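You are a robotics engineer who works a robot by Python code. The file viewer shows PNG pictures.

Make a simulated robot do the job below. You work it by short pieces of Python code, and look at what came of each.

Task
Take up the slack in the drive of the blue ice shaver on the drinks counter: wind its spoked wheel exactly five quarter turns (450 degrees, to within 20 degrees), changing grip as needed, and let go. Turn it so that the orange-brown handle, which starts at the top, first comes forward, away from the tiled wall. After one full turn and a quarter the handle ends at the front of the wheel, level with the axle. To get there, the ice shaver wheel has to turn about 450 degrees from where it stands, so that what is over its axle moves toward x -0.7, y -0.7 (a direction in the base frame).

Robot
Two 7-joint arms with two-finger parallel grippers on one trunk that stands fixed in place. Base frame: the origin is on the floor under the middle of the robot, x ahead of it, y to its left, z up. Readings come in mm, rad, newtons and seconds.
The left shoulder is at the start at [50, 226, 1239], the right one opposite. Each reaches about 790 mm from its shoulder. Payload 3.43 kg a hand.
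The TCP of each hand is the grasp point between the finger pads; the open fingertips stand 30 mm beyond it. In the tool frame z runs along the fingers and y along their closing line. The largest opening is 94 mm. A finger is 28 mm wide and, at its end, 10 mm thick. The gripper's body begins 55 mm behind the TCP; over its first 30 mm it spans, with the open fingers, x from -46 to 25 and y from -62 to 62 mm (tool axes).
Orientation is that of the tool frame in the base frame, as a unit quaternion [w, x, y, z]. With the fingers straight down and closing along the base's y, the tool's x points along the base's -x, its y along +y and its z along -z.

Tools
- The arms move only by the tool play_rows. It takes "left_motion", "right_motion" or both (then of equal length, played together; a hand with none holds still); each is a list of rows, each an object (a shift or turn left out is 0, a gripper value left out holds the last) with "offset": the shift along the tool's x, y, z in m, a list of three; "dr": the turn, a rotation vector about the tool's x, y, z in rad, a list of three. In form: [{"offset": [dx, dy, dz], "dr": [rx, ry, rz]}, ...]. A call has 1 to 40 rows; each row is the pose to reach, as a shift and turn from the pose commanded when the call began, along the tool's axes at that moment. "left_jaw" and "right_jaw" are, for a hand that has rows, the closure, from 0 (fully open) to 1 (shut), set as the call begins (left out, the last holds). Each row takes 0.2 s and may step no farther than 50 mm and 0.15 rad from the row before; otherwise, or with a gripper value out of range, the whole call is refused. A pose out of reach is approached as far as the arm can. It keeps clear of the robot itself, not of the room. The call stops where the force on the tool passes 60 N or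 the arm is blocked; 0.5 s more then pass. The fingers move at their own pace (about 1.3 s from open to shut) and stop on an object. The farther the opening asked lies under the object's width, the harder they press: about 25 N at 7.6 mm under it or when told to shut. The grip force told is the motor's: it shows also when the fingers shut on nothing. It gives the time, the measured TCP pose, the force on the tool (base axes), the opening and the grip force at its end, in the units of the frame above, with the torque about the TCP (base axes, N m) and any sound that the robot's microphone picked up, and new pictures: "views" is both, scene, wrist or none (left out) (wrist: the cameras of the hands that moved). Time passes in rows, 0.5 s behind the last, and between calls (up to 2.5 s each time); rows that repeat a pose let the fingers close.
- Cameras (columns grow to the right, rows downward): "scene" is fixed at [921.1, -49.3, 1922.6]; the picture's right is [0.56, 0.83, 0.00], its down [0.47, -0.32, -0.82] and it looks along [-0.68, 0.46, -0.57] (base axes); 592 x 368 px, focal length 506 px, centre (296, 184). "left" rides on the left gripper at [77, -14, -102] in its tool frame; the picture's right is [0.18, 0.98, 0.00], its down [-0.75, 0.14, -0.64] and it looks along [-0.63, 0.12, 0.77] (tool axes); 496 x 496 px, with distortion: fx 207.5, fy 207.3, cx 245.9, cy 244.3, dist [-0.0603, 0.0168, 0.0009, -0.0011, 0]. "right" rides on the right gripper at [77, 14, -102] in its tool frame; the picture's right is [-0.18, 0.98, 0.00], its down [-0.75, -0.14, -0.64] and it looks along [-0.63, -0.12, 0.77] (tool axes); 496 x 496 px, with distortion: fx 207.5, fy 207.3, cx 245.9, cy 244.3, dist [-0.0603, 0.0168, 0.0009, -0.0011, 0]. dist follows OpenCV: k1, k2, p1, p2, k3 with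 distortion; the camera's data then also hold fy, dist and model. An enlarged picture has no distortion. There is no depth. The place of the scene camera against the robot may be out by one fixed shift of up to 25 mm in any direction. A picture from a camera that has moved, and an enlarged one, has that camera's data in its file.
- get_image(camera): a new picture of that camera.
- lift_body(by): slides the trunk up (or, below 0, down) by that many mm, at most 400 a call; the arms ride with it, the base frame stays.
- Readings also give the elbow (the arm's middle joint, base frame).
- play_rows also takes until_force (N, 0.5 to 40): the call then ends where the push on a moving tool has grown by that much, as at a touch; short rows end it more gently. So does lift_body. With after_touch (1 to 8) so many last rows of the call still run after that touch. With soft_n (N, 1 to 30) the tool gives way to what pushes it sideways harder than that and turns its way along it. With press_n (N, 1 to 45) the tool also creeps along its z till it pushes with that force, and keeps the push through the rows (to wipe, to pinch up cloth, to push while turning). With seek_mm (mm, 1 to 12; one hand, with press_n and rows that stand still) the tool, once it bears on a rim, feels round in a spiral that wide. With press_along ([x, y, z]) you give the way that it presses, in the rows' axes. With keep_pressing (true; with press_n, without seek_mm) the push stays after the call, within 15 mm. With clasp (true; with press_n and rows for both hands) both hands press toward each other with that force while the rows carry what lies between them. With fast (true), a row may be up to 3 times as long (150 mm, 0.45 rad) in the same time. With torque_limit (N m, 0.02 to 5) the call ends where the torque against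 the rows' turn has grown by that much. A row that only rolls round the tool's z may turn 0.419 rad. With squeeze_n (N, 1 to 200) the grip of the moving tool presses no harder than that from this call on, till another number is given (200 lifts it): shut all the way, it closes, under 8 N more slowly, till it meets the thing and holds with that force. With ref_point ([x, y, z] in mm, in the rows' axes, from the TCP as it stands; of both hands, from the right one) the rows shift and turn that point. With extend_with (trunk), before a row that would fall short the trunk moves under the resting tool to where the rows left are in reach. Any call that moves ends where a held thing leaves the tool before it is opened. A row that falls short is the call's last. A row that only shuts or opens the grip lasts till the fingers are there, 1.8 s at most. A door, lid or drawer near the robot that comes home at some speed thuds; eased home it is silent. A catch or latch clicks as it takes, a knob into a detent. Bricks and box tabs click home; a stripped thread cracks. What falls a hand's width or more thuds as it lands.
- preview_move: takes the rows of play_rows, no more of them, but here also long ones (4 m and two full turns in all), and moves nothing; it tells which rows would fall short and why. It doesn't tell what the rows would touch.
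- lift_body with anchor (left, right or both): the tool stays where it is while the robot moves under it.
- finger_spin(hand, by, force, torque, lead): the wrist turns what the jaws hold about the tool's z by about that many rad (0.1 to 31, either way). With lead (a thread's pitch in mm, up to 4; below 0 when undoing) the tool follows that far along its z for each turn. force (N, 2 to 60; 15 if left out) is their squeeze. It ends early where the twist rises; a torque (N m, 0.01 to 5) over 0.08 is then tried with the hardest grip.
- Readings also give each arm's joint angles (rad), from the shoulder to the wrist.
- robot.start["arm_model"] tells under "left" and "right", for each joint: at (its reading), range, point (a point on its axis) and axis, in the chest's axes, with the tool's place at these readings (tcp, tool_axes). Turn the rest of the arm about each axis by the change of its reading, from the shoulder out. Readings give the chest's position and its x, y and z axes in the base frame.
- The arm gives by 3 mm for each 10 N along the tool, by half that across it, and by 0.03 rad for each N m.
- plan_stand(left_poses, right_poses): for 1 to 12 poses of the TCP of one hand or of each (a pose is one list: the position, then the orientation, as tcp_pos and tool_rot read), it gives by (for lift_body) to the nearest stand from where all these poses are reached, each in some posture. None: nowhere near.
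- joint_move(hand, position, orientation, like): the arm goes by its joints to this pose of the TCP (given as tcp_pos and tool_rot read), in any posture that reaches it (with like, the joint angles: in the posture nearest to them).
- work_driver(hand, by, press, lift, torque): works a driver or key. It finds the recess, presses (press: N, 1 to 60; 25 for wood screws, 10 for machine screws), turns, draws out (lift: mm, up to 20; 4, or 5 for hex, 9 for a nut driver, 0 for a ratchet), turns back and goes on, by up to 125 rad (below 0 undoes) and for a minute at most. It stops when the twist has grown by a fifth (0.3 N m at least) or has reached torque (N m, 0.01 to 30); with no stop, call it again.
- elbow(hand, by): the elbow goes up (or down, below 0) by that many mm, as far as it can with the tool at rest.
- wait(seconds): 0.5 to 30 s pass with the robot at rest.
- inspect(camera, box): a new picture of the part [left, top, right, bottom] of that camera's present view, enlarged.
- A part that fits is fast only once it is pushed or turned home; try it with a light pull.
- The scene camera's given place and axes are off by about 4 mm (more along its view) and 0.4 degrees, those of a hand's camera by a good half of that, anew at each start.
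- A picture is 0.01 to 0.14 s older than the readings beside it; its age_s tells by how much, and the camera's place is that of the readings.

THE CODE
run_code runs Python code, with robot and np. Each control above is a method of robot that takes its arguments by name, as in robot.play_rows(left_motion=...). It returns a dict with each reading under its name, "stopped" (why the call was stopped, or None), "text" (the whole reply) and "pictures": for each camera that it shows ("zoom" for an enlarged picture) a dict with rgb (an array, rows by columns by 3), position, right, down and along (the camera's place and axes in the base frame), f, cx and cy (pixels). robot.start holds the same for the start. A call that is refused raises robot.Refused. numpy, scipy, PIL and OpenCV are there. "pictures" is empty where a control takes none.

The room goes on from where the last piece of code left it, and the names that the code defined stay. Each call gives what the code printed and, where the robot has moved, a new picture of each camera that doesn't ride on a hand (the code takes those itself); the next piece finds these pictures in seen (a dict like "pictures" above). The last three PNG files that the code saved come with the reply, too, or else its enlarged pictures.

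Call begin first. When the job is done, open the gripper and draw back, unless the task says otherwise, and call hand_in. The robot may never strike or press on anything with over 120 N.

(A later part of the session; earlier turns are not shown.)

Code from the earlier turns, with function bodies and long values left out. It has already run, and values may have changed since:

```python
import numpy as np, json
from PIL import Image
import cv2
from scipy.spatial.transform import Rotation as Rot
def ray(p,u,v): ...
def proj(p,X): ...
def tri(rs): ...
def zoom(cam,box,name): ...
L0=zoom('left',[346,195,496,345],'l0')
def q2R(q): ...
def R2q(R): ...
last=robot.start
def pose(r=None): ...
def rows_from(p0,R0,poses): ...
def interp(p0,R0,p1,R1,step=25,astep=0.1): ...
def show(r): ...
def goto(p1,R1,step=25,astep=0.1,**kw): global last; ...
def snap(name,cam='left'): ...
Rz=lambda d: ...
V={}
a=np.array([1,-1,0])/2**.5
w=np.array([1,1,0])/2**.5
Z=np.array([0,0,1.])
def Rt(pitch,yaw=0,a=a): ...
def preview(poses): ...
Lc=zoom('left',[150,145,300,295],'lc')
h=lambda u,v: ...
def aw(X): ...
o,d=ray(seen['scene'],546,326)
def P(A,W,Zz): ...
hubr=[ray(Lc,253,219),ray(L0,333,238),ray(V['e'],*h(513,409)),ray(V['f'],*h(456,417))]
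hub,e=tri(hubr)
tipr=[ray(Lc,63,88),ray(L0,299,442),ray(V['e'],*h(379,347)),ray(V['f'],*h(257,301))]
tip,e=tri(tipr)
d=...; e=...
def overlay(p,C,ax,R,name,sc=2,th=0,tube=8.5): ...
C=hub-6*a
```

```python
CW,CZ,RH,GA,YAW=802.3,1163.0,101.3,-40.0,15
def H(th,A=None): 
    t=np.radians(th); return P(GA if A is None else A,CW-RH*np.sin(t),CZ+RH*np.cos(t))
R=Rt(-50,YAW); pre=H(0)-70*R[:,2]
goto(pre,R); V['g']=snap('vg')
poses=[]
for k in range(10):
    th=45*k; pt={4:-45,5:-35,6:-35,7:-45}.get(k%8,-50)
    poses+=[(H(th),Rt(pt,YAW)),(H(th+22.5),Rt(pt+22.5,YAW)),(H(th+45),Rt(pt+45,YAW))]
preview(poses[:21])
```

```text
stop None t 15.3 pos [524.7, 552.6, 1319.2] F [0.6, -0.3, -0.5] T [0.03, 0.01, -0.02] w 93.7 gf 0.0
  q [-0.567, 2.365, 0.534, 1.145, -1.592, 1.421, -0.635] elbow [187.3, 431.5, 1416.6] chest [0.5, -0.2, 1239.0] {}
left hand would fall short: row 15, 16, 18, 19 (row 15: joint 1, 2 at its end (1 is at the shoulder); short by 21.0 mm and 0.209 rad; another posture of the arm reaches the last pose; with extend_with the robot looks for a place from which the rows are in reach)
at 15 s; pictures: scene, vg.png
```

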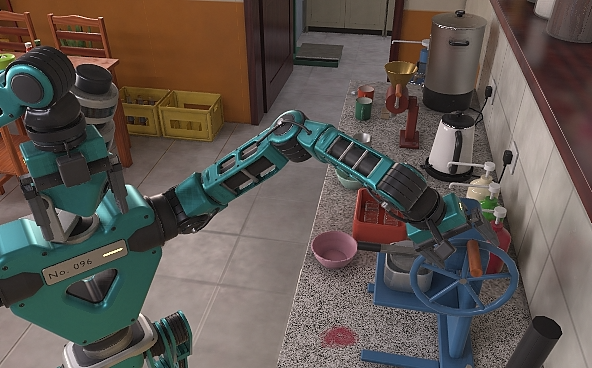

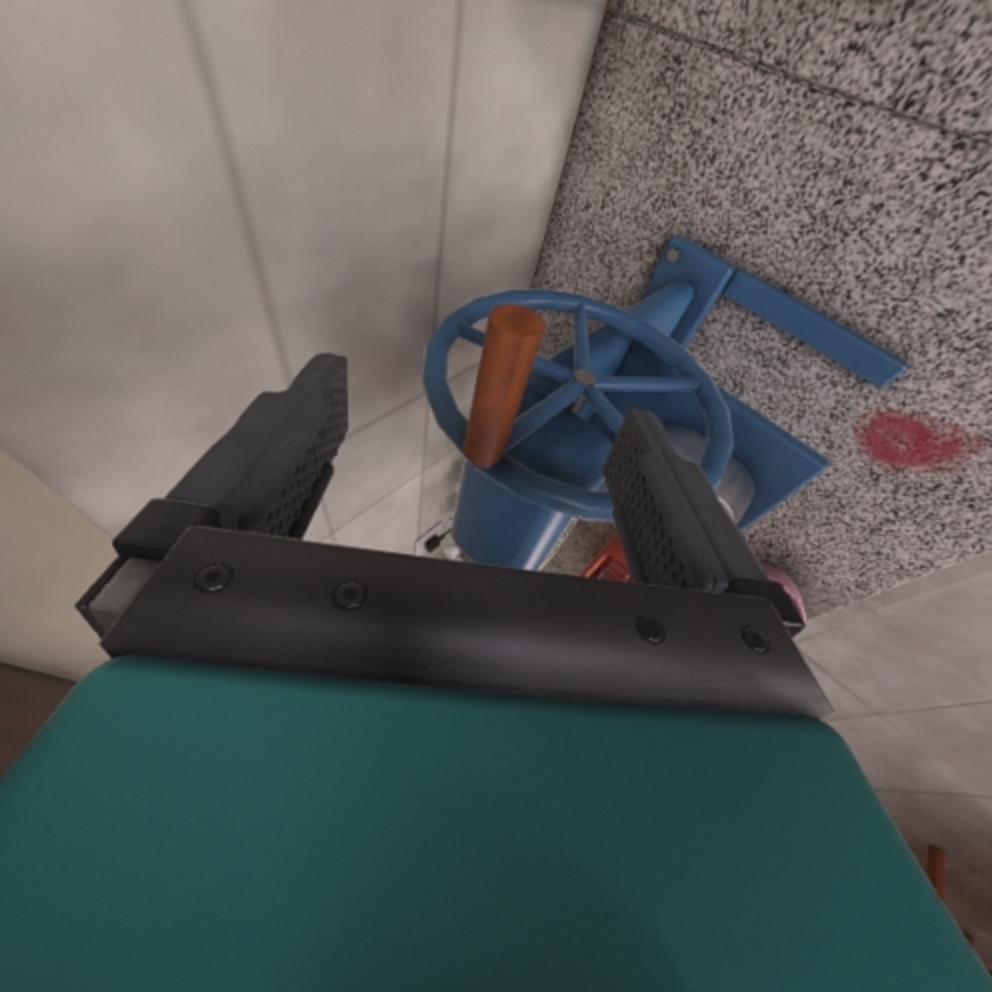

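```python
from scipy.optimize import least_squares
M=robot.start['arm_model']['left']
q0=np.array(M['at']);PT=np.array(M['point']);AX=np.array(M['axis']);AX/=np.linalg.norm(AX,axis=1)[:,None];RG=np.array(M['range'])
T0=np.array(M['tcp']);TA=np.array(M['tool_axes']).T
def fk(q,chest):
    R=np.eye(3);t=np.zeros(3);pts=[]
    for i in range(7):
        pts.append(R@PT[i]+t+chest)
        Ri=Rot.from_rotvec(AX[i]*(q[i]-q0[i])).as_matrix()
        t=R@(PT[i]-Ri@PT[i])+t;R=R@Ri
    return R@T0+t+chest,R@TA,np.array(pts)
qn=np.array(last['left_joint angles']);ch=np.array(last['chest position'])
p,R_,pts=fk(qn,ch);print(p,pose()[0],pts[3])
def ik(p,R,qs,chest,qref,wt=3):
    def f(q):
        pp,RR,_=fk(q,chest)
        return np.r_[pp-p,300*Rot.from_matrix(RR.T@R).as_rotvec(),wt*(q-qref)]
    s=least_squares(f,np.clip(qs,RG[:,0]+.06,RG[:,1]-.06),bounds=(RG[:,0]+.05,RG[:,1]-.05))
    return s.x,np.linalg.norm(s.fun[:6])
np.set_printoptions(suppress=True,linewidth=150)
for dz in (0,-120):
  q=qn.copy();print('dz',dz)
  for k in range(8):
    th=45*k; pt={4:-50,5:-45,6:-40,7:-45}.get(k%8,-50)
    for d in (0,45):
        q,e=ik(H(th+d),Rt(pt+d,YAW),q,ch+[0,0,dz],np.array([-.2,2.0,.4,1.5,-1.9,1.2,0]),1)
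        pts=fk(q,ch+[0,0,dz])[2]
        print(th+d,pt+d,q.round(2),round(e,1),'elb',aw(pts[3]),'wr',aw(pts[5]))
```

```text
[ 524.70329613  551.99992533 1319.15425776] [ 524.7  552.6 1319.2] [ 185.24236626  431.02346876 1418.5942414 ]
dz 0
0 -50 [-0.69  2.31  0.51  1.08 -1.63  1.28 -0.65] 0.0 elb [-173.8  453.7 1391.6] wr [   9.2  684.3 1404.9]
45 -5 [-0.5   2.13  0.22  1.91 -2.71  1.47  0.43] 0.0 elb [-237.2  443.3 1373.9] wr [   9.2  547.9 1250.6]
45 -50 [-0.45  2.2   0.38  1.53 -1.74  1.35 -0.37] 0.0 elb [-224.2  434.4 1398.1] wr [   9.2  612.7 1375.2]
90 -5 [-0.68  2.12  0.22  2.01 -2.81  1.6   0.63] 0.0 elb [-221.3  460.  1353. ] wr [   9.2  518.2 1179. ]
90 -50 [-0.47  2.14  0.3   1.74 -1.87  1.31 -0.15] 0.0 elb [-236.4  439.8 1380.8] wr [   9.2  583.  1303.6]
135 -5 [-0.97  2.24  0.22  1.82 -2.81  1.51  0.86] 0.0 elb [-170.   481.4 1331.6] wr [   9.2  547.9 1107.4]
135 -50 [-0.71  2.16  0.31  1.63 -1.94  1.14 -0.06] 0.0 elb [-210.4  461.7 1357.7] wr [   9.2  612.7 1231.9]
180 -5 [-1.1   2.5   0.    1.49 -2.64  1.18  1.09] 9.0 elb [ -91.6  483.4 1331.4] wr [   5.3  615.9 1086.6]
180 -50 [-1.    2.25  0.4   1.25 -1.81  0.95 -0.23] 0.0 elb [-163.9  482.9 1329.8] wr [   9.2  684.3 1202.3]
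225 -5 [-1.1   2.49  0.    1.25 -2.59  0.95  0.95] 24.1 elb [ -96.5  484.4 1329.9] wr [  -1.8  676.5 1127.6]
225 -45 [-1.1   2.52  0.03  0.86 -1.24  0.66 -0.48] 5.3 elb [ -87.2  482.5 1332.6] wr [   6.7  739.2 1222.6]
270 0 [-1.1   2.51  0.    1.06 -2.55  0.88  0.87] 11.5 elb [ -89.7  483.  1331.9] wr [   3.8  711.4 1171. ]
270 -40 [-1.1   2.52  0.11  0.66 -1.2   0.73 -0.64] 5.9 elb [ -85.8  482.2 1333.1] wr [   6.5  757.1 1281.3]
315 5 [-0.95  2.31  0.31  1.21 -2.8   1.09  0.63] 0.0 elb [-152.1  479.2 1344.7] wr [   9.2  691.1 1218.6]
315 -45 [-1.01  2.4   0.61  0.66 -1.58  1.09 -0.79] 0.0 elb [-118.9  479.3 1348.1] wr [   9.2  744.1 1364.4]
360 0 [-0.63  2.2   0.27  1.6  -2.75  1.28  0.44] 0.0 elb [-208.6  454.  1374.9] wr [   9.2  618.8 1264.3]
dz -120
0 -50 [-0.73  2.49  0.66  0.61 -1.53  1.45 -0.99] 0.0 elb [-120.7  444.1 1294.2] wr [   9.2  684.3 1404.8]
45 -5 [-0.25  2.21  0.25  1.82 -2.49  1.39  0.15] 0.0 elb [-247.9  410.7 1294.5] wr [   9.2  547.9 1250.6]
45 -50 [-0.41  2.33  0.51  1.25 -1.6   1.51 -0.64] 0.0 elb [-202.3  417.9 1311. ] wr [   9.2  612.7 1375.2]
90 -5 [-0.31  2.14  0.2   2.01 -2.62  1.53  0.33] 0.0 elb [-253.9  423.7 1272.2] wr [   9.2  518.2 1179. ]
90 -50 [-0.33  2.23  0.4   1.58 -1.69  1.47 -0.4 ] 0.0 elb [-234.8  418.1 1294. ] wr [   9.2  583.  1303.6]
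135 -5 [-0.57  2.12  0.22  1.91 -2.75  1.48  0.49] 0.0 elb [-231.3  449.8 1246.5] wr [   9.2  547.9 1107.4]
135 -50 [-0.48  2.19  0.36  1.56 -1.77  1.32 -0.32] 0.0 elb [-224.9  438.2 1271.8] wr [   9.2  612.7 1231.9]
180 -5 [-0.81  2.19  0.28  1.59 -2.75  1.27  0.56] 0.0 elb [-193.4  469.7 1230.5] wr [   9.2  619.5 1077.7]
180 -50 [-0.76  2.25  0.45  1.21 -1.71  1.15 -0.47] 0.0 elb [-180.8  464.1 1249.6] wr [   9.2  684.3 1202.3]
225 -5 [-0.94  2.29  0.33  1.22 -2.64  1.01  0.47] 0.0 elb [-156.5  478.3 1225.9] wr [   9.2  691.1 1107.4]
225 -45 [-1.02  2.38  0.59  0.71 -1.6   1.05 -0.73] 0.0 elb [-123.9  481.3 1222.9] wr [   9.2  744.1 1221.1]
270 0 [-0.93  2.36  0.33  1.   -2.58  0.89  0.39] 0.0 elb [-138.4  475.7 1236.1] wr [   9.2  720.1 1163. ]
270 -40 [-1.1   2.52  0.57  0.32 -1.41  1.03 -0.98] 7.7 elb [ -78.6  479.4 1218.1] wr [   6.2  755.1 1278.2]
315 5 [-0.73  2.34  0.32  1.15 -2.64  0.99  0.34] 0.0 elb [-163.8  457.7 1267.7] wr [   9.2  691.1 1218.6]
315 -45 [-1.1   2.52  1.54  0.25 -2.25  1.34 -1.15] 15.3 elb [ -75.6  472.  1236. ] wr [   3.9  729.1 1356. ]
360 0 [-0.43  2.28  0.3   1.49 -2.54  1.18  0.16] 0.0 elb [-212.5  427.2 1294.9] wr [   9.2  618.8 1264.3]
at 15 s; pictures: none, as the robot has not moved
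```

```python
last=robot.lift_body(by=-100,anchor='left');show(last)
PITCH={0:-48,1:-50,2:-50,3:-50,4:-48,5:-40,6:-28,7:-35}
poses=[]
for k in range(10):
    th=45*k; pt=PITCH[k%8]
    poses+=[(H(th),Rt(pt,YAW)),(H(th+22.5),Rt(pt+22.5,YAW)),(H(th+45),Rt(pt+45,YAW))]
preview(poses[:24]);V['h']=snap('vh')
```

```text
stop None t 17.3 pos [524.7, 552.3, 1317.7] F [0.6, 0.1, 0.1] T [-0.02, -0.02, 0.03] w 93.7 gf 0.0
  q [-0.613, 2.529, 0.627, 0.744, -1.511, 1.546, -0.915] elbow [210.6, 394.4, 1344.4] chest [0.2, 0.1, 1141.7] {}
every row is in reach
at 17 s; pictures: scene, vh.png
```

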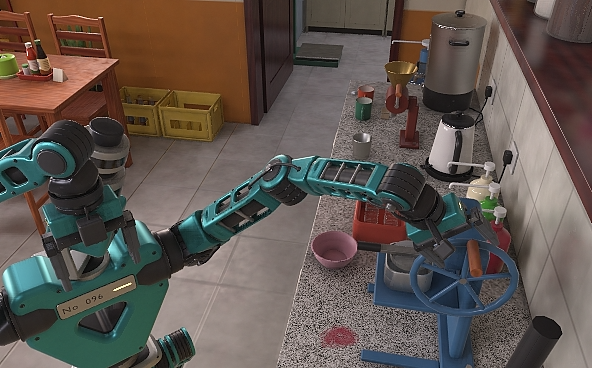

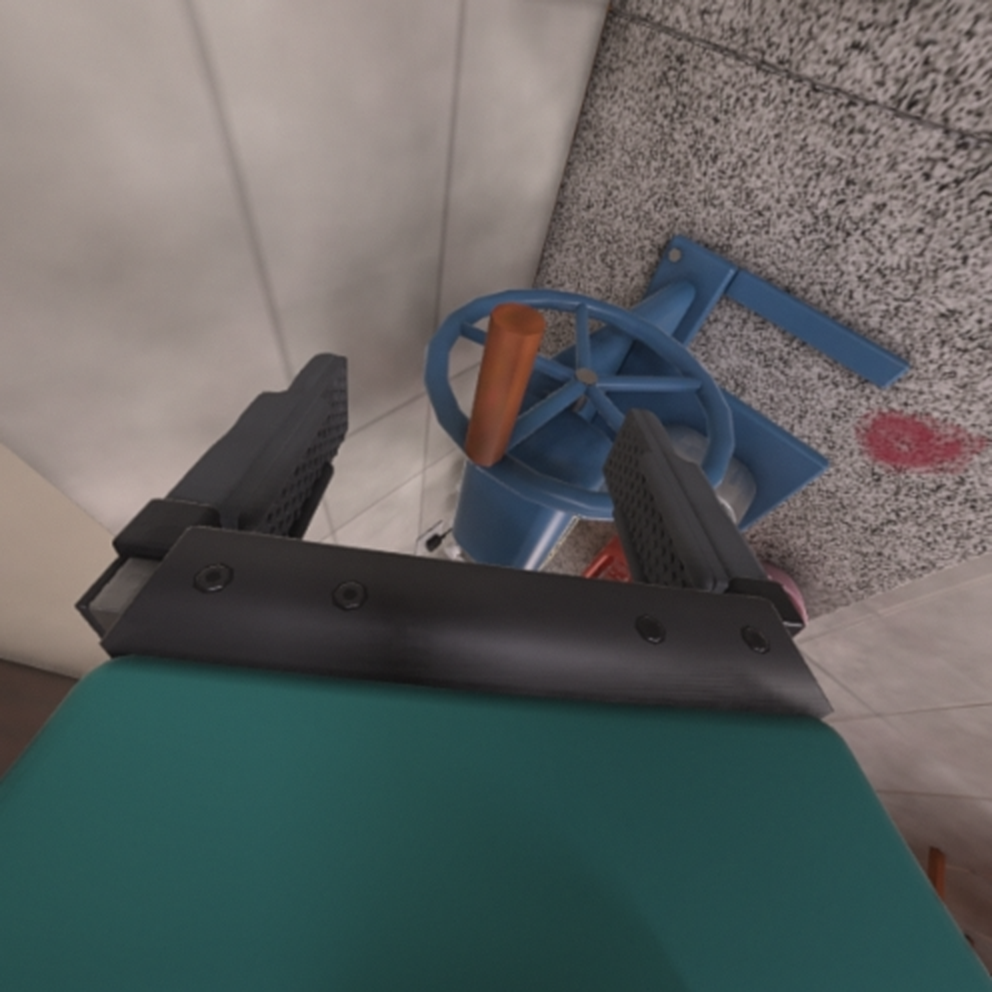

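```python
goto(H(0),Rt(-45,YAW),step=10,until_force=8,left_jaw=0.35);print(aw(pose()[0]));V['i']=snap('vi')
```

```text
stop None t 20.6 pos [539.5, 596.6, 1265.0] F [0.7, 1.1, -0.2] T [-0.03, 0.02, 0.0] w 60.9 gf 0.1
  q [-0.634, 2.414, 0.555, 0.881, -1.599, 1.346, -0.796] elbow [200.3, 422.1, 1319.6] chest [0.4, 0.2, 1141.7] {}
[ -40.4  803.3 1265. ]
at 21 s; pictures: scene, vi.png
```

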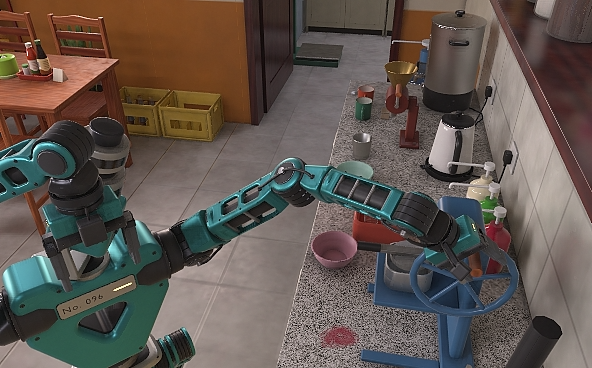

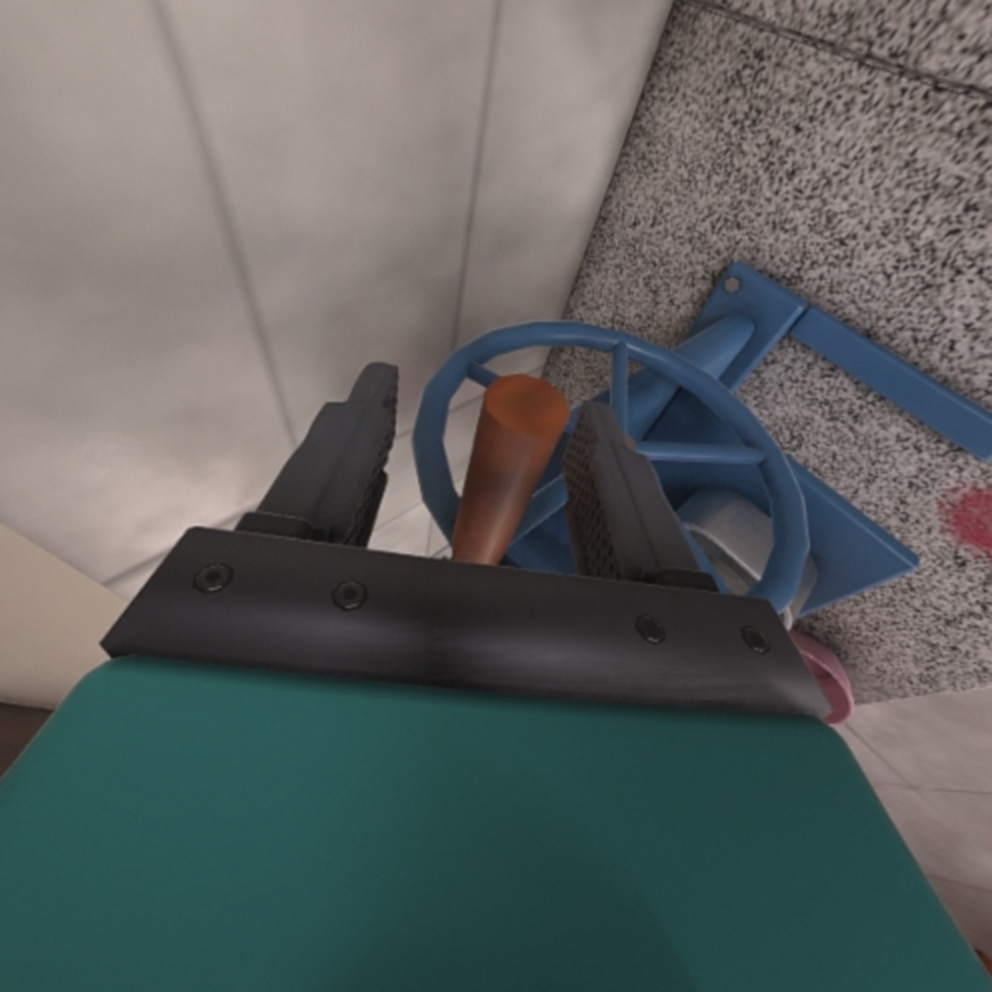

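```python
Li=zoom('left',[165,150,325,310],'li')
im=overlay(Li,P(-98,CW,CZ),a,RH,None)
p,R=pose();gw=last['left_grip_width']/2
for s in (-1,1):
  for x in (-14,14):
    for z in (30,15,0,-15):
        u,v=proj(Li,p+R@np.array([x,s*gw,z]))[0];cv2.circle(im,(int(2*u),int(2*v)),3,(255,0,0) if x>0 else (0,255,0),-1)
u,v=proj(Li,p)[0];cv2.circle(im,(int(2*u),int(2*v)),4,(0,255,255),-1)
Image.fromarray(im).save('li.png')
rs=[ray(V['i'],*h(527,404)),ray(V['g'],*h(516,321)),ray(V['e'],*h(379,347)),ray(V['f'],*h(257,301))]
X,e=tri(rs);print(aw(X),e)
X,e=tri([ray(V['g'],*h(584,376)),ray(V['e'],*h(513,409)),ray(V['f'],*h(456,417))]);print(aw(X),e)
print(R.T@(Li['position']-p))
```

```text
[  -9.6  800.4 1264.9] [1.083249572329506, 0.8603109281019955, 0.40450319839375204, 0.42587986131702654]
[ -89.7  801.6 1163.8] [1.1652539068264365, 0.6434111348562934, 0.7456546789584134]
[  75.90426012  -14.53962392 -102.69499809]
at 21 s; pictures: li.png
```

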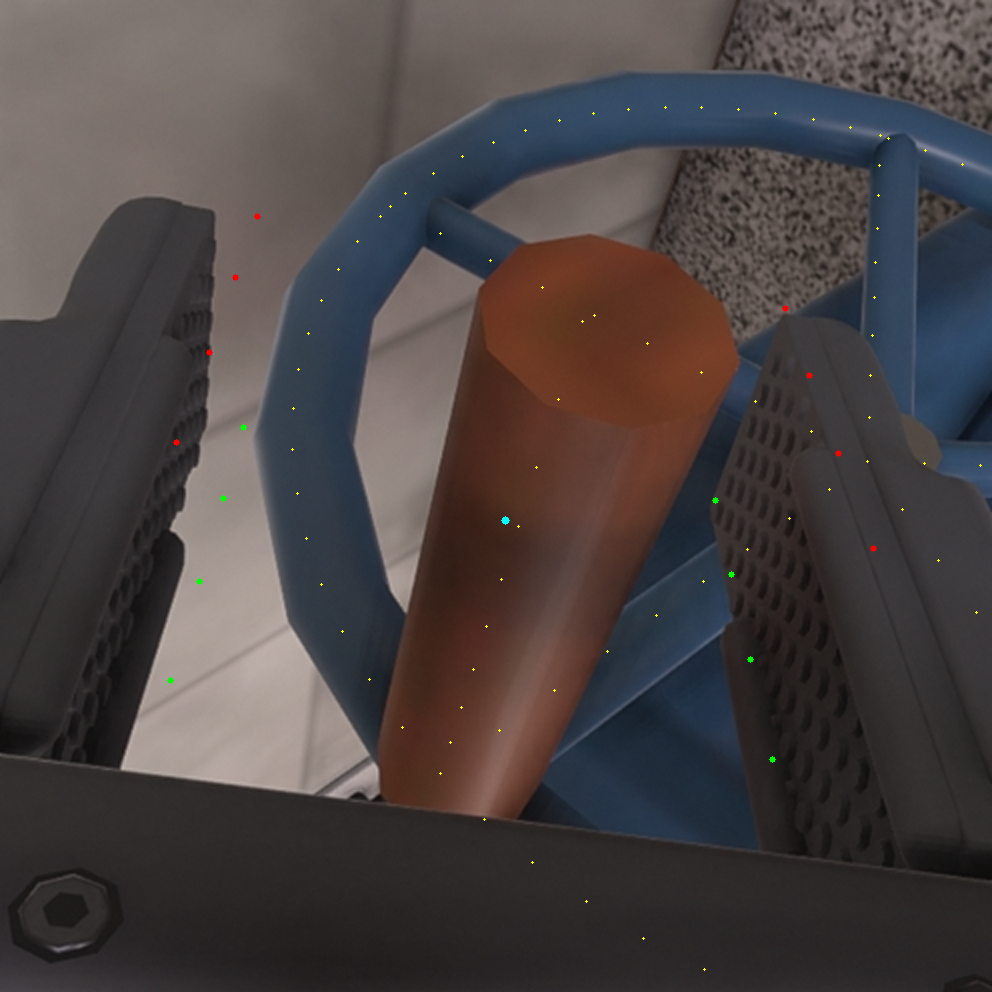

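```python
CW,CZ=800.5,1161.3
goto(H(0),Rt(-45,YAW),step=10);print(aw(pose()[0]))
base=pose()
still=[{'offset':[0,0,0],'dr':[0,0,0]}]
last=robot.play_rows(left_motion=still*8,left_jaw=1,squeeze_n=15);show(last);print(aw(pose()[0]), aw(np.array(last['left_force'])))
Lj=zoom('left',[165,150,325,310],'lj')
```

```text
stop None t 21.0 pos [537.6, 595.5, 1262.0] F [0.2, -0.6, -0.4] T [-0.01, 0.0, 0.01] w 60.9 gf 0.0
  q [-0.618, 2.405, 0.548, 0.916, -1.607, 1.347, -0.771] elbow [197.8, 421.9, 1320.3] chest [0.2, 0.2, 1141.7] {}
[ -40.9  801.2 1262. ]
stop None t 24.7 pos [536.9, 594.6, 1261.7] F [-1.9, -2.1, 0.4] T [-0.01, -0.01, -0.03] w 26.4 gf 14.5
  q [-0.613, 2.402, 0.543, 0.93, -1.613, 1.344, -0.764] elbow [196.0, 421.2, 1323.3] chest [0.4, 0.3, 1141.6] {}
[ -40.8  800.1 1261.7] [ 0.1 -2.8  0.4]
at 25 s; pictures: scene, lj.png
```

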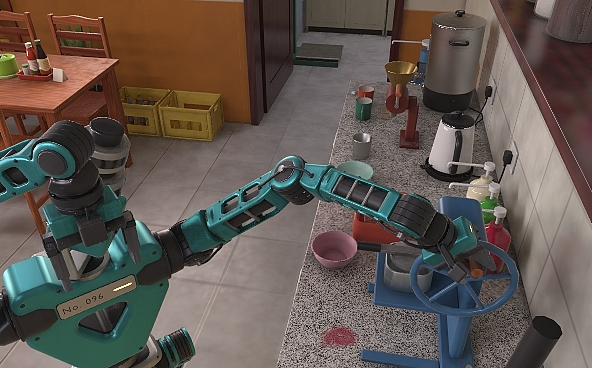

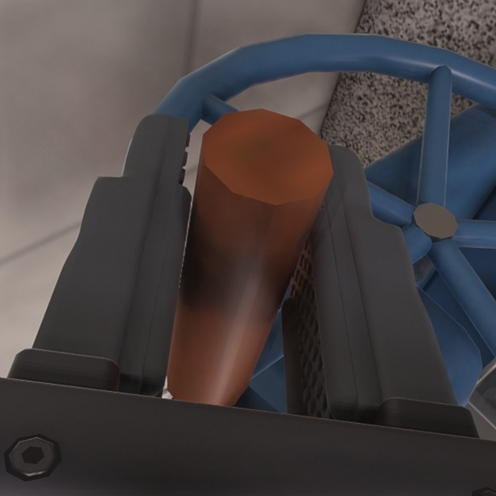

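```python
state={'th':0.,'pt':-45.}
LOG=[]
def arc(d,stepdeg=3.75,uf=20,quiet=False):
    global last
    th,pt=state['th'],state['pt']
    n=int(np.ceil(abs(d)/stepdeg))
    poses=[(H(th+d*i/n),Rt(pt+d*i/n,YAW)) for i in range(1,n+1)]
    poses+=[poses[-1]]*2
    rows=rows_from(H(th),Rt(pt,YAW),poses)
    last=robot.play_rows(left_motion=rows,until_force=uf)
    state['th']+=d;state['pt']+=d
    t=np.radians(state['th']);rad=np.cos(t)*Z-np.sin(t)*w;tan=-np.sin(t)*Z-np.cos(t)*w
    F=np.array(last['left_force']);e=pose()[0]-H(state['th'])
    LOG.append((state['th'],pose()[0],F))
    print(f"th {state['th']:.0f} pt {state['pt']:.0f} stop {last['stopped']} F(rad,tan,ax) {F@rad:.1f} {F@tan:.1f} {F@a:.1f} err {e@rad:.1f} {e@tan:.1f} {e@a:.1f} Ta {np.array(last['left_wrist_torque'])@a:.2f} w {last['left_grip_width']} q {last['left_joint angles']}",[l for l in last['text'].split('\n') if 'sound' in l or 'short' in l or 'heard' in l])
    return last['stopped'] is None
for i in range(3):
    if not arc(15): break
V['k']=snap('vk')
```

```text
th 15 pt -30 stop None F(rad,tan,ax) -1.4 -4.4 0.8 err -1.0 -1.2 -0.2 Ta -0.04 w 26.4 q [-0.405, 2.297, 0.426, 1.365, -1.936, 1.274, -0.377] []
th 30 pt -15 stop None F(rad,tan,ax) -2.1 -2.6 0.4 err -0.3 -0.7 -0.0 Ta 0.06 w 26.4 q [-0.298, 2.234, 0.309, 1.672, -2.29, 1.312, -0.016] []
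th 45 pt 0 stop None F(rad,tan,ax) -2.4 -3.1 1.1 err 0.8 -2.2 0.1 Ta 0.04 w 26.4 q [-0.297, 2.192, 0.215, 1.871, -2.642, 1.44, 0.29] []
at 30 s; pictures: scene, vk.png
```

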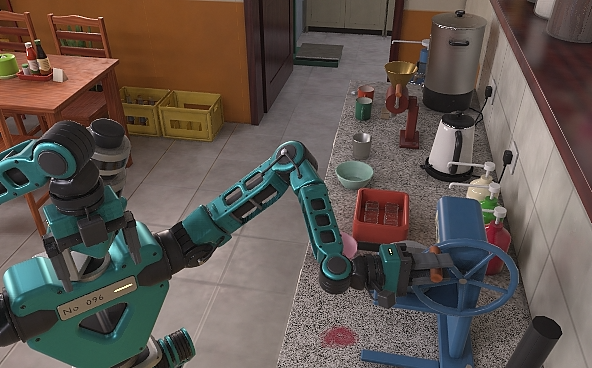

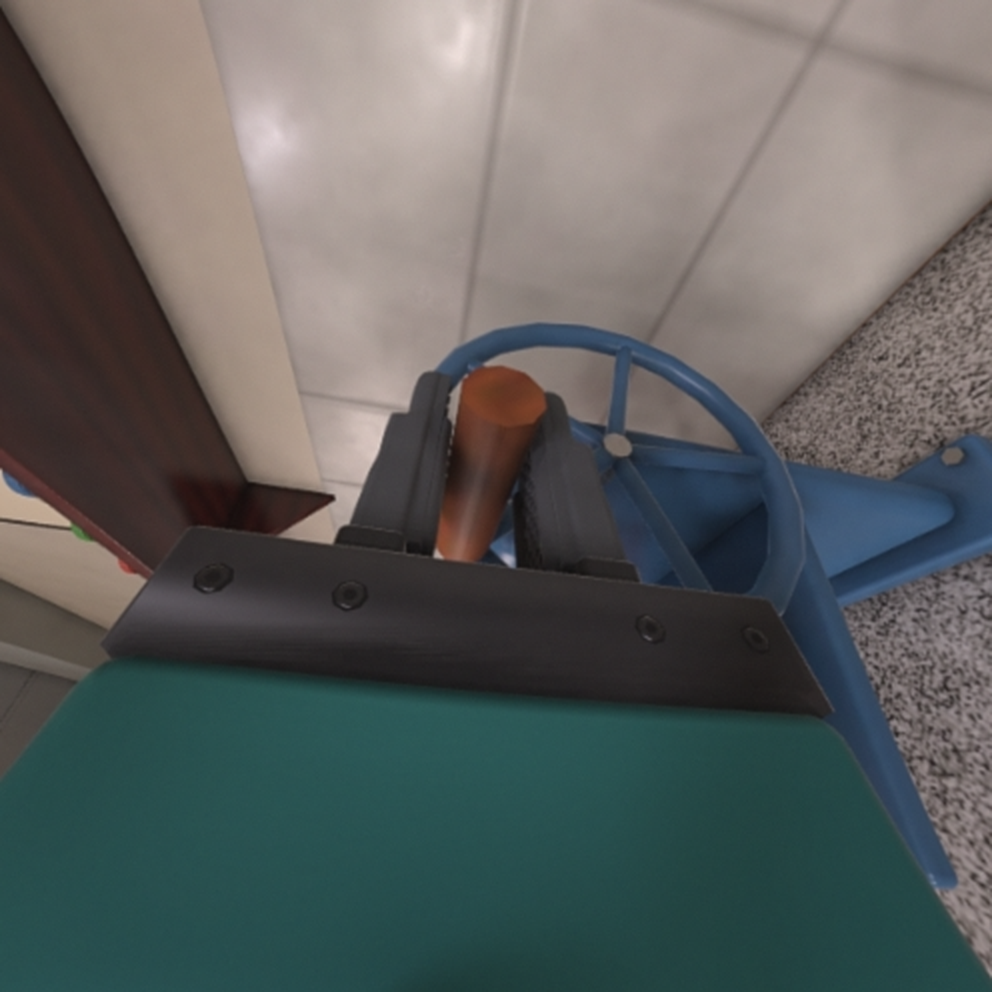

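```python
A1=zoom('left',[165,150,385,310],'a1')
last=robot.play_rows(left_motion=still*6,left_jaw=0.5);show(last)
last=robot.wait(seconds=2);show(last)
A2=zoom('left',[165,150,385,310],'a2')
```

```text
stop None t 32.5 pos [486.1, 543.9, 1234.5] F [0.4, 0.1, -0.2] T [0.01, 0.04, 0.02] w 47.2 gf 0.0
  q [-0.298, 2.192, 0.216, 1.873, -2.641, 1.442, 0.291] elbow [120.5, 471.0, 1306.6] chest [-0.1, -0.1, 1140.1] {}
stop None t 34.5 pos [486.1, 543.9, 1234.5] F [1.0, -0.5, 0.5] T [-0.02, 0.01, -0.01] w 47.2 gf 0.0
  q [-0.298, 2.192, 0.216, 1.873, -2.641, 1.442, 0.291] elbow [120.5, 471.0, 1306.6] chest [-0.1, -0.1, 1140.1] {}
at 35 s; pictures: scene, a1.png, a2.png
```

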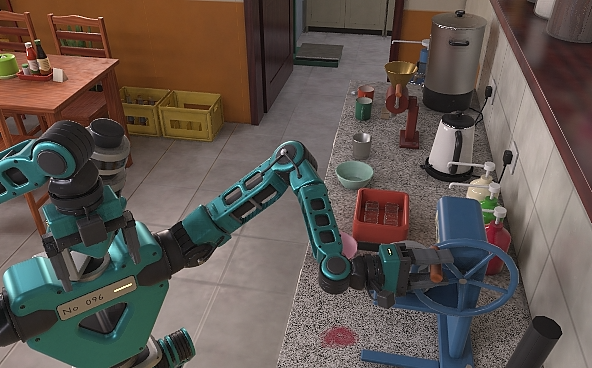

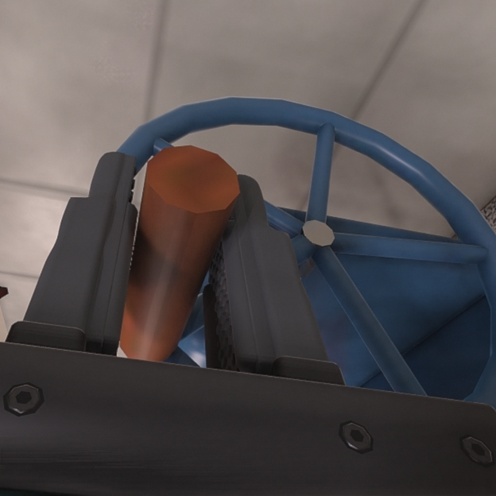

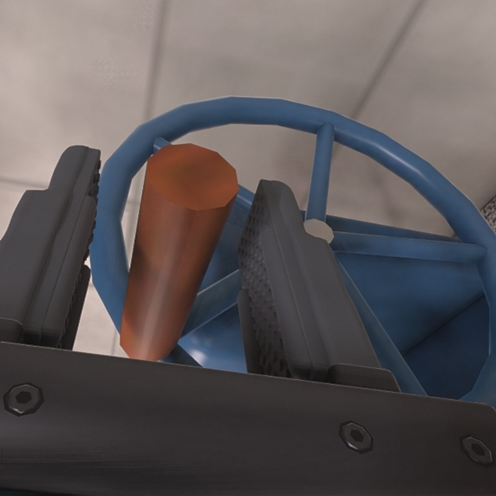

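```python
def regrip(pt):
    global last
    if last['left_grip_width']<40:
        last=robot.play_rows(left_motion=still*3,left_jaw=0.45)
    p0,R0=pose()
    rows=rows_from(p0,R0,interp(p0,R0,H(state['th']),Rt(pt,YAW),10,0.08))
    last=robot.play_rows(left_motion=rows+[rows[-1]],until_force=8)
    if last['stopped']: show(last); return False
    state['pt']=pt
    e=pose()[0]-H(state['th'])
    if np.linalg.norm(e)>4: print('off',e); return False
    last=robot.play_rows(left_motion=still*6,left_jaw=1,squeeze_n=15)
    print(' regrip err',aw(e),'w',last['left_grip_width'],'F',aw(np.array(last['left_force'])),'elbow',aw(np.array(last['left_elbow'])))
    return last['stopped'] is None and 22<last['left_grip_width']<30
def stroke(pt,d=45):
    return regrip(pt) and arc(d/2) and arc(d/2)
ok=stroke(-50) and stroke(-50)
print(ok,state);V['l']=snap('vl')
```

```text
regrip err [ 2.5 -2.  -2. ] w 26.4 F [ 0.7 -0.3 -0.5] elbow [-208.5  414.7 1330.7]
th 68 pt -28 stop None F(rad,tan,ax) 0.7 -1.9 2.3 err -0.2 1.7 2.9 Ta 0.13 w 26.4 q [-0.237, 2.218, 0.274, 1.815, -2.098, 1.386, -0.042] []
th 90 pt -5 stop None F(rad,tan,ax) -2.1 -2.4 3.4 err 0.4 2.3 2.3 Ta 0.11 w 26.4 q [-0.361, 2.189, 0.15, 2.028, -2.632, 1.527, 0.443] []
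 regrip err [-1.6  1.3  0.7] w 26.3 F [ 0.7 -1.8  0.5] elbow [-234.7  417.1 1316. ]
th 112 pt -28 stop None F(rad,tan,ax) 4.2 -2.7 -1.8 err 0.1 -2.7 -1.0 Ta 0.10 w 26.3 q [-0.325, 2.173, 0.188, 1.908, -2.222, 1.34, 0.134] []
th 135 pt -5 stop None F(rad,tan,ax) 3.0 -2.9 1.3 err 1.1 -2.6 -1.9 Ta 0.06 w 26.3 q [-0.592, 2.182, 0.147, 1.927, -2.74, 1.466, 0.602] []
True {'th': 135.0, 'pt': -5.0}
at 55 s; pictures: scene, vl.png
```

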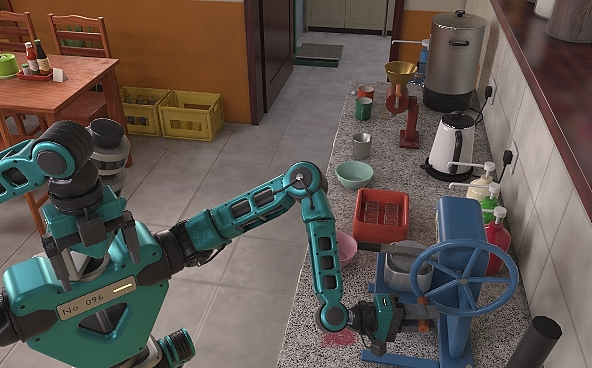

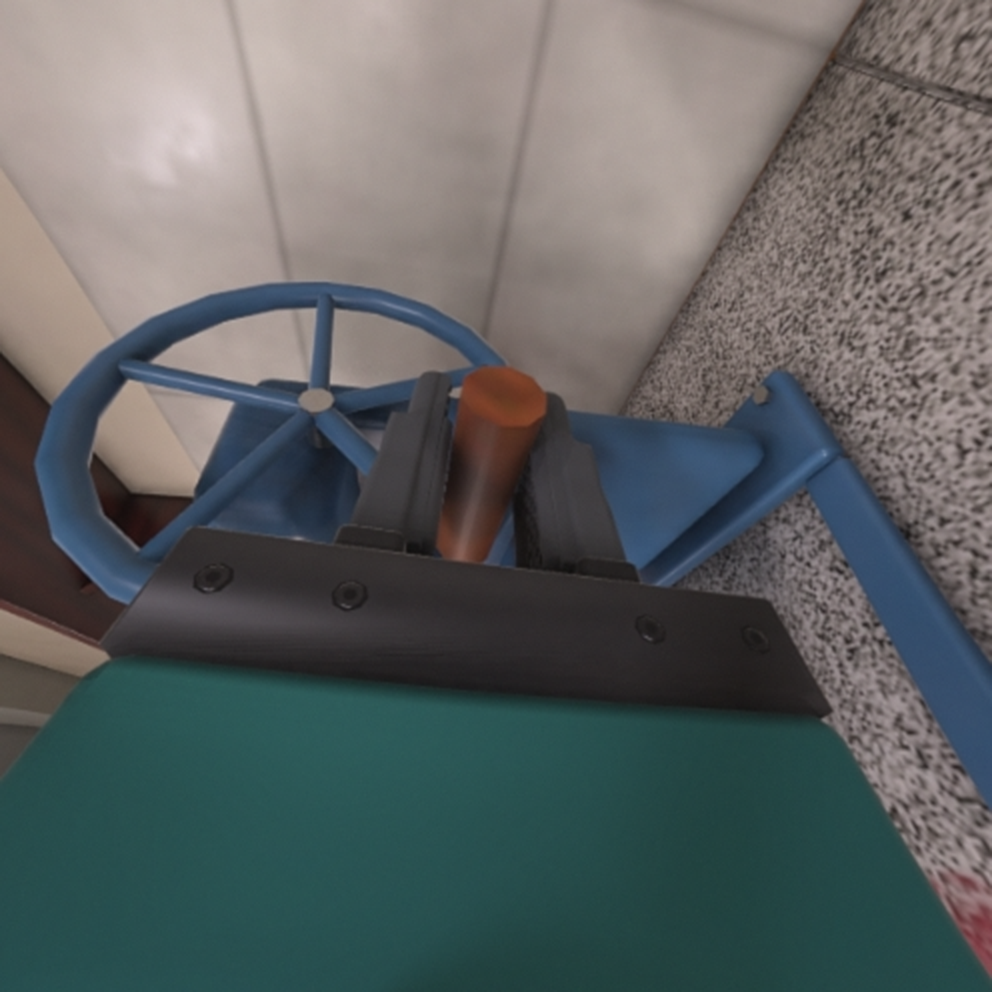

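```python
def regrip(pt):
    global last
    if last['left_grip_width']<40:
        last=robot.play_rows(left_motion=still*3,left_jaw=0.45)
    for it in range(2):
        p0,R0=pose()
        if it and np.linalg.norm(p0-H(state['th']))<1.3: break
        rows=rows_from(p0,R0,interp(p0,R0,H(state['th']),Rt(pt,YAW),10,0.08))
        last=robot.play_rows(left_motion=rows+[rows[-1]],until_force=8)
        if last['stopped']: show(last); return False
    state['pt']=pt
    e=pose()[0]-H(state['th'])
    if np.linalg.norm(e)>4: print('off',e,last['text']); return False
    last=robot.play_rows(left_motion=still*6,left_jaw=1,squeeze_n=15)
    print(' regrip err',aw(e),'w',last['left_grip_width'],'F',aw(np.array(last['left_force'])),'elbow',aw(np.array(last['left_elbow'])))
    return last['stopped'] is None and 22<last['left_grip_width']<30
ok=stroke(-50) and stroke(-48)
print(ok,state);V['m']=snap('vm')
```

```text
regrip err [-1.6  0.2 -0.9] w 26.7 F [ 0.4 -0.8 -0.6] elbow [-221.3  437.6 1293.4]
th 158 pt -28 stop None F(rad,tan,ax) 1.0 -2.8 0.6 err 0.8 -0.5 -1.0 Ta 0.13 w 26.7 q [-0.597, 2.21, 0.209, 1.696, -2.3, 1.171, 0.236] []
th 180 pt -5 stop None F(rad,tan,ax) -0.4 -3.4 0.8 err -0.5 -1.0 -0.5 Ta 0.11 w 26.7 q [-0.855, 2.248, 0.22, 1.587, -2.749, 1.269, 0.672] []
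 regrip err [-0.2  0.2 -0.4] w 26.5 F [ 0.3 -3.  -0.3] elbow [-177.1  465.  1271.4]
th 202 pt -26 stop None F(rad,tan,ax) 1.8 -3.0 0.3 err 1.6 0.4 0.0 Ta 0.09 w 26.5 q [-0.826, 2.311, 0.25, 1.312, -2.21, 0.937, 0.161] []
th 225 pt -3 stop None F(rad,tan,ax) 1.2 -3.8 0.6 err 0.5 -0.1 -0.3 Ta 0.12 w 26.5 q [-0.983, 2.347, 0.243, 1.213, -2.655, 1.018, 0.623] []
True {'th': 225.0, 'pt': -3.0}
at 78 s; pictures: scene, vm.png
```

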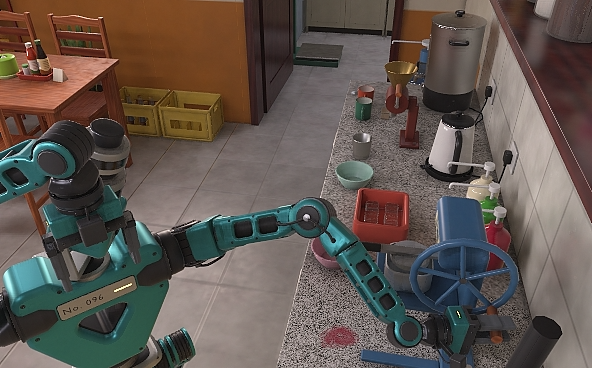

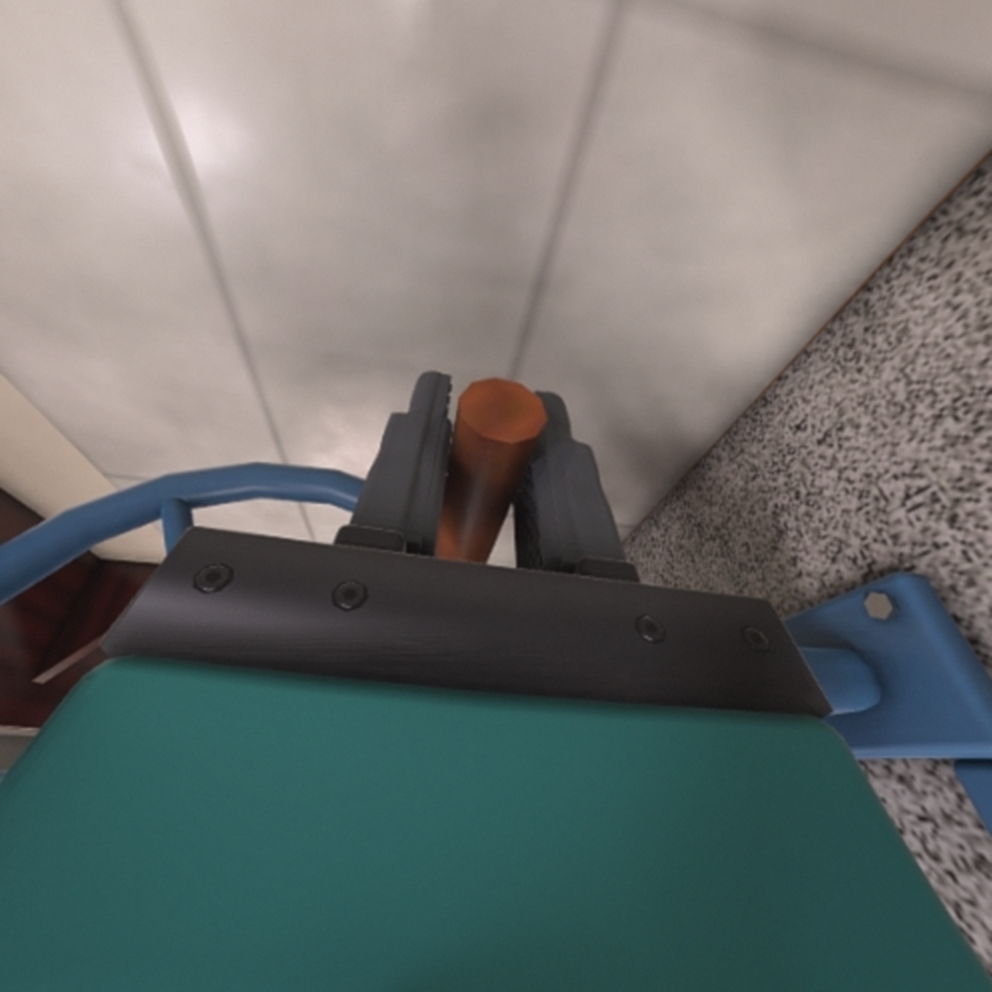

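```python
ok=stroke(-38) and stroke(-28)
print(ok,state);V['n']=snap('vn')
```

```text
regrip err [-0.2 -1.5 -0.4] w 26.5 F [-0.7  0.6  0.1] elbow [-135.7  478.2 1253.6]
th 248 pt -16 stop None F(rad,tan,ax) -1.7 -3.8 0.6 err -0.9 -1.1 -0.1 Ta 0.04 w 26.5 q [-0.922, 2.398, 0.234, 1.037, -2.231, 0.808, 0.188] []
th 270 pt 7 stop None F(rad,tan,ax) -4.2 -3.8 -0.6 err -0.6 -1.2 0.0 Ta -0.07 w 26.5 q [-0.986, 2.419, 0.187, 1.031, -2.693, 0.96, 0.693] []
 regrip err [ 0.5  0.5 -0.1] w 26.6 F [ 0.1 -4.2 -0.4] elbow [-117.5  472.2 1259.2]
th 292 pt -6 stop None F(rad,tan,ax) -4.5 -4.1 -1.5 err -0.2 -2.5 0.2 Ta -0.06 w 26.6 q [-0.824, 2.412, 0.229, 1.028, -2.358, 0.845, 0.241] []
th 315 pt 17 stop None F(rad,tan,ax) -6.4 -4.1 -1.9 err -0.6 -2.4 0.1 Ta 0.05 w 26.6 q [-0.817, 2.405, 0.162, 1.162, -2.824, 1.107, 0.721] []
True {'th': 315.0, 'pt': 17.0}
at 100 s; pictures: scene, vn.png
```

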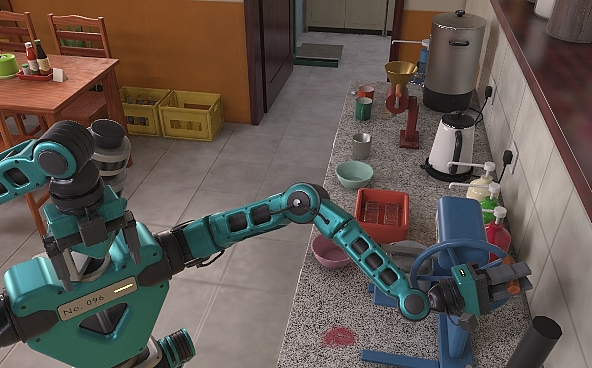

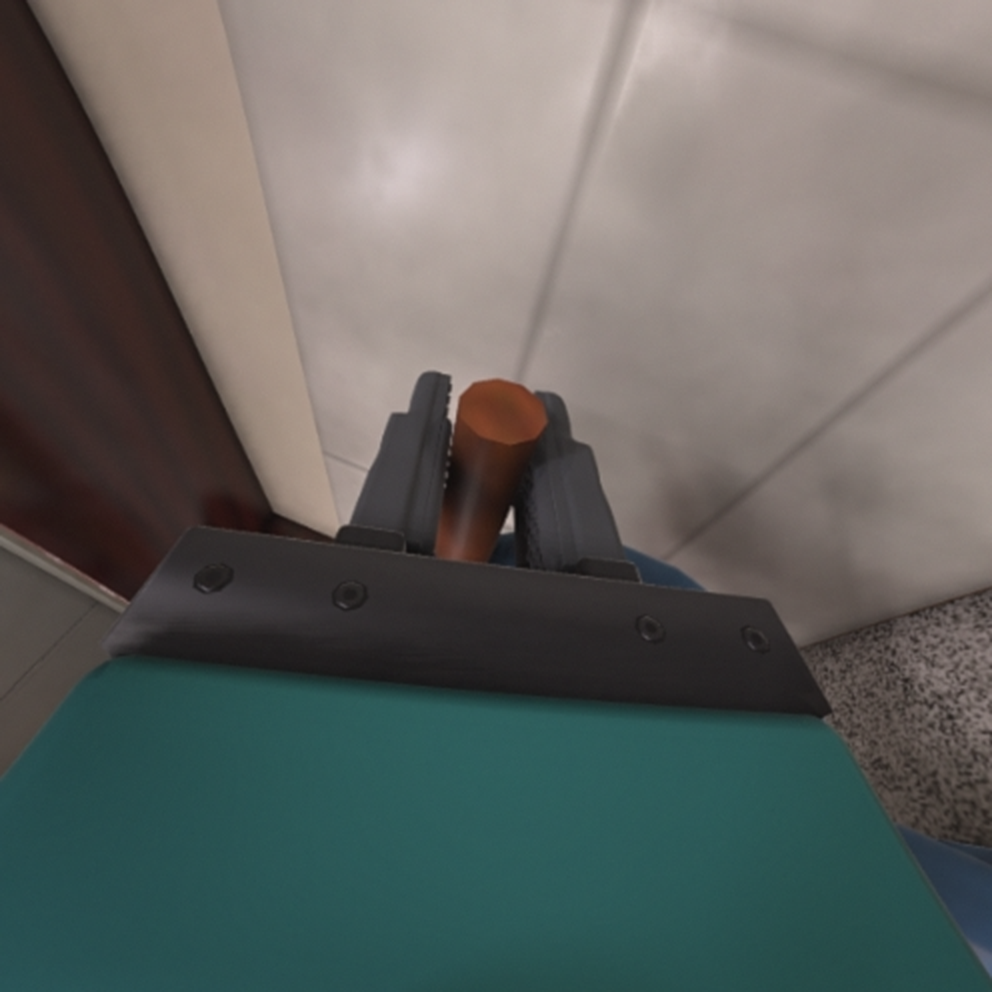

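```python
RH=100.3
ok=stroke(-33)
S360=zoom('scene',[395,225,535,325],'s360')
ok=ok and stroke(-45)
print(ok,state);V['o']=snap('vo')
```

```text
regrip err [ 2.3  1.2 -0.6] w 26.4 F [ 0.1 -4.4  0. ] elbow [-126.4  459.2 1288.9]
th 338 pt -10 stop None F(rad,tan,ax) -11.5 -2.5 0.4 err -2.3 -2.7 1.3 Ta 0.09 w 26.4 q [-0.553, 2.354, 0.284, 1.267, -2.281, 1.016, 0.016] []
th 360 pt 12 stop None F(rad,tan,ax) -12.4 -3.3 3.5 err -1.3 -2.0 1.6 Ta 0.07 w 26.4 q [-0.494, 2.302, 0.185, 1.548, -2.801, 1.267, 0.492] []
 regrip err [-0.4  1.3  0.3] w 26.4 F [ 0.4 -2.5 -0.6] elbow [-154.   434.4 1325.9]
th 382 pt -22 stop None F(rad,tan,ax) 0.5 -3.4 -1.3 err 0.6 -2.7 0.1 Ta 0.02 w 26.4 q [-0.304, 2.361, 0.234, 1.515, -2.019, 1.189, -0.15] []
th 405 pt 0 stop None F(rad,tan,ax) 3.0 -2.3 -1.9 err 1.5 -2.9 -0.9 Ta 0.15 w 26.4 q [-0.272, 2.307, 0.11, 1.859, -2.569, 1.375, 0.384] []
True {'th': 405.0, 'pt': 0.0}
at 126 s; pictures: scene, s360.png, vo.png
```

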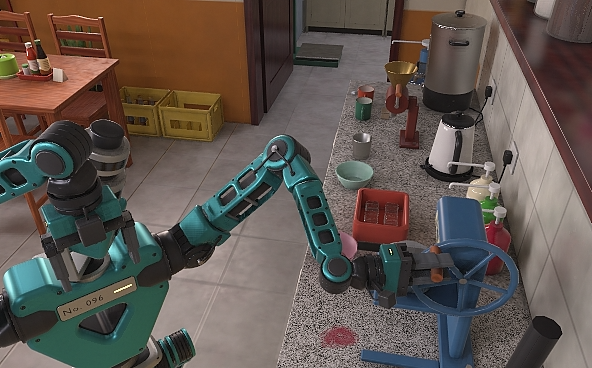

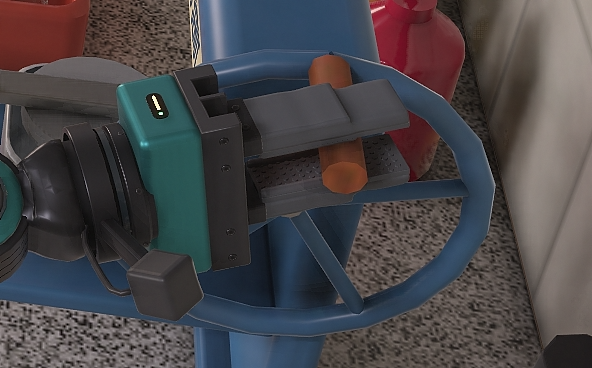

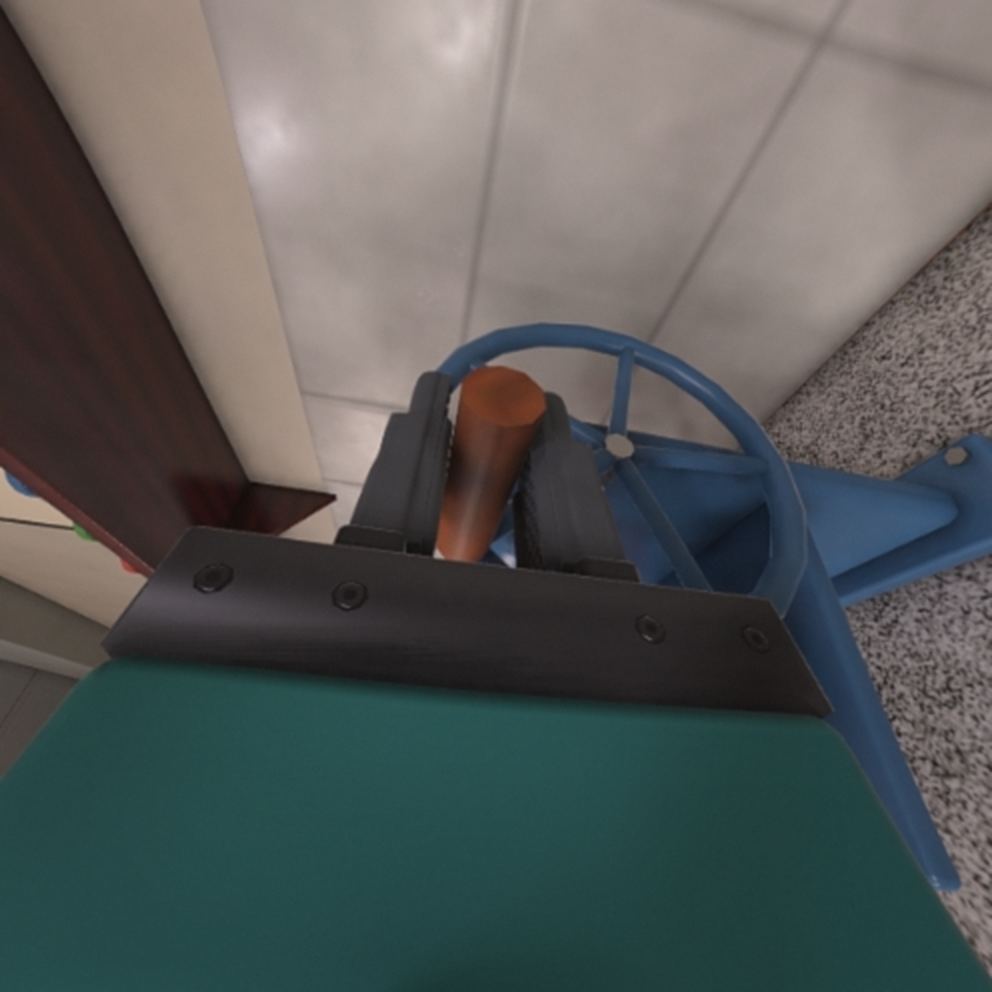

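```python
ok=stroke(-52,45.5)
print(ok,state)
if ok:
    last=robot.play_rows(left_motion=still*5,left_jaw=0.0);show(last)
    p,R=pose()
    goto(p-80*R[:,2]+20*a,R,step=12,until_force=8)
    V['p']=snap('vp')
    SF=zoom('scene',[395,225,535,325],'sf')
```

```text
regrip err [-1.6 -1.  -0.8] w 26.5 F [-0.1  0.3 -0.6] elbow [-201.2  411.2 1335.3]
th 428 pt -29 stop None F(rad,tan,ax) 1.1 -2.7 -0.7 err 0.0 0.4 -2.5 Ta 0.12 w 26.5 q [-0.19, 2.313, 0.166, 1.791, -1.986, 1.29, -0.045] []
th 450 pt -6 stop None F(rad,tan,ax) 0.8 -2.5 0.1 err 0.1 -0.6 -2.2 Ta 0.13 w 26.5 q [-0.307, 2.286, 0.054, 2.026, -2.553, 1.445, 0.506] []
True {'th': 450.5, 'pt': -6.5}
stop None t 139.7 pos [466.1, 525.2, 1159.7] F [0.0, 0.4, -0.5] T [-0.01, -0.03, 0.0] w 93.6 gf 0.0
  q [-0.307, 2.285, 0.054, 2.023, -2.548, 1.438, 0.501] elbow [127.0, 453.9, 1320.7] chest [-0.1, 0.1, 1137.0] {}
stop None t 143.6 pos [439.6, 440.8, 1169.2] F [0.4, 0.2, -0.4] T [-0.03, -0.03, -0.02] w 93.6 gf 0.1
  q [-0.349, 2.386, 0.248, 2.21, -2.382, 1.676, 0.574] elbow [145.6, 434.3, 1341.4] chest [-0.2, -0.1, 1137.2] {}
at 144 s; pictures: scene, vp.png, sf.png
```

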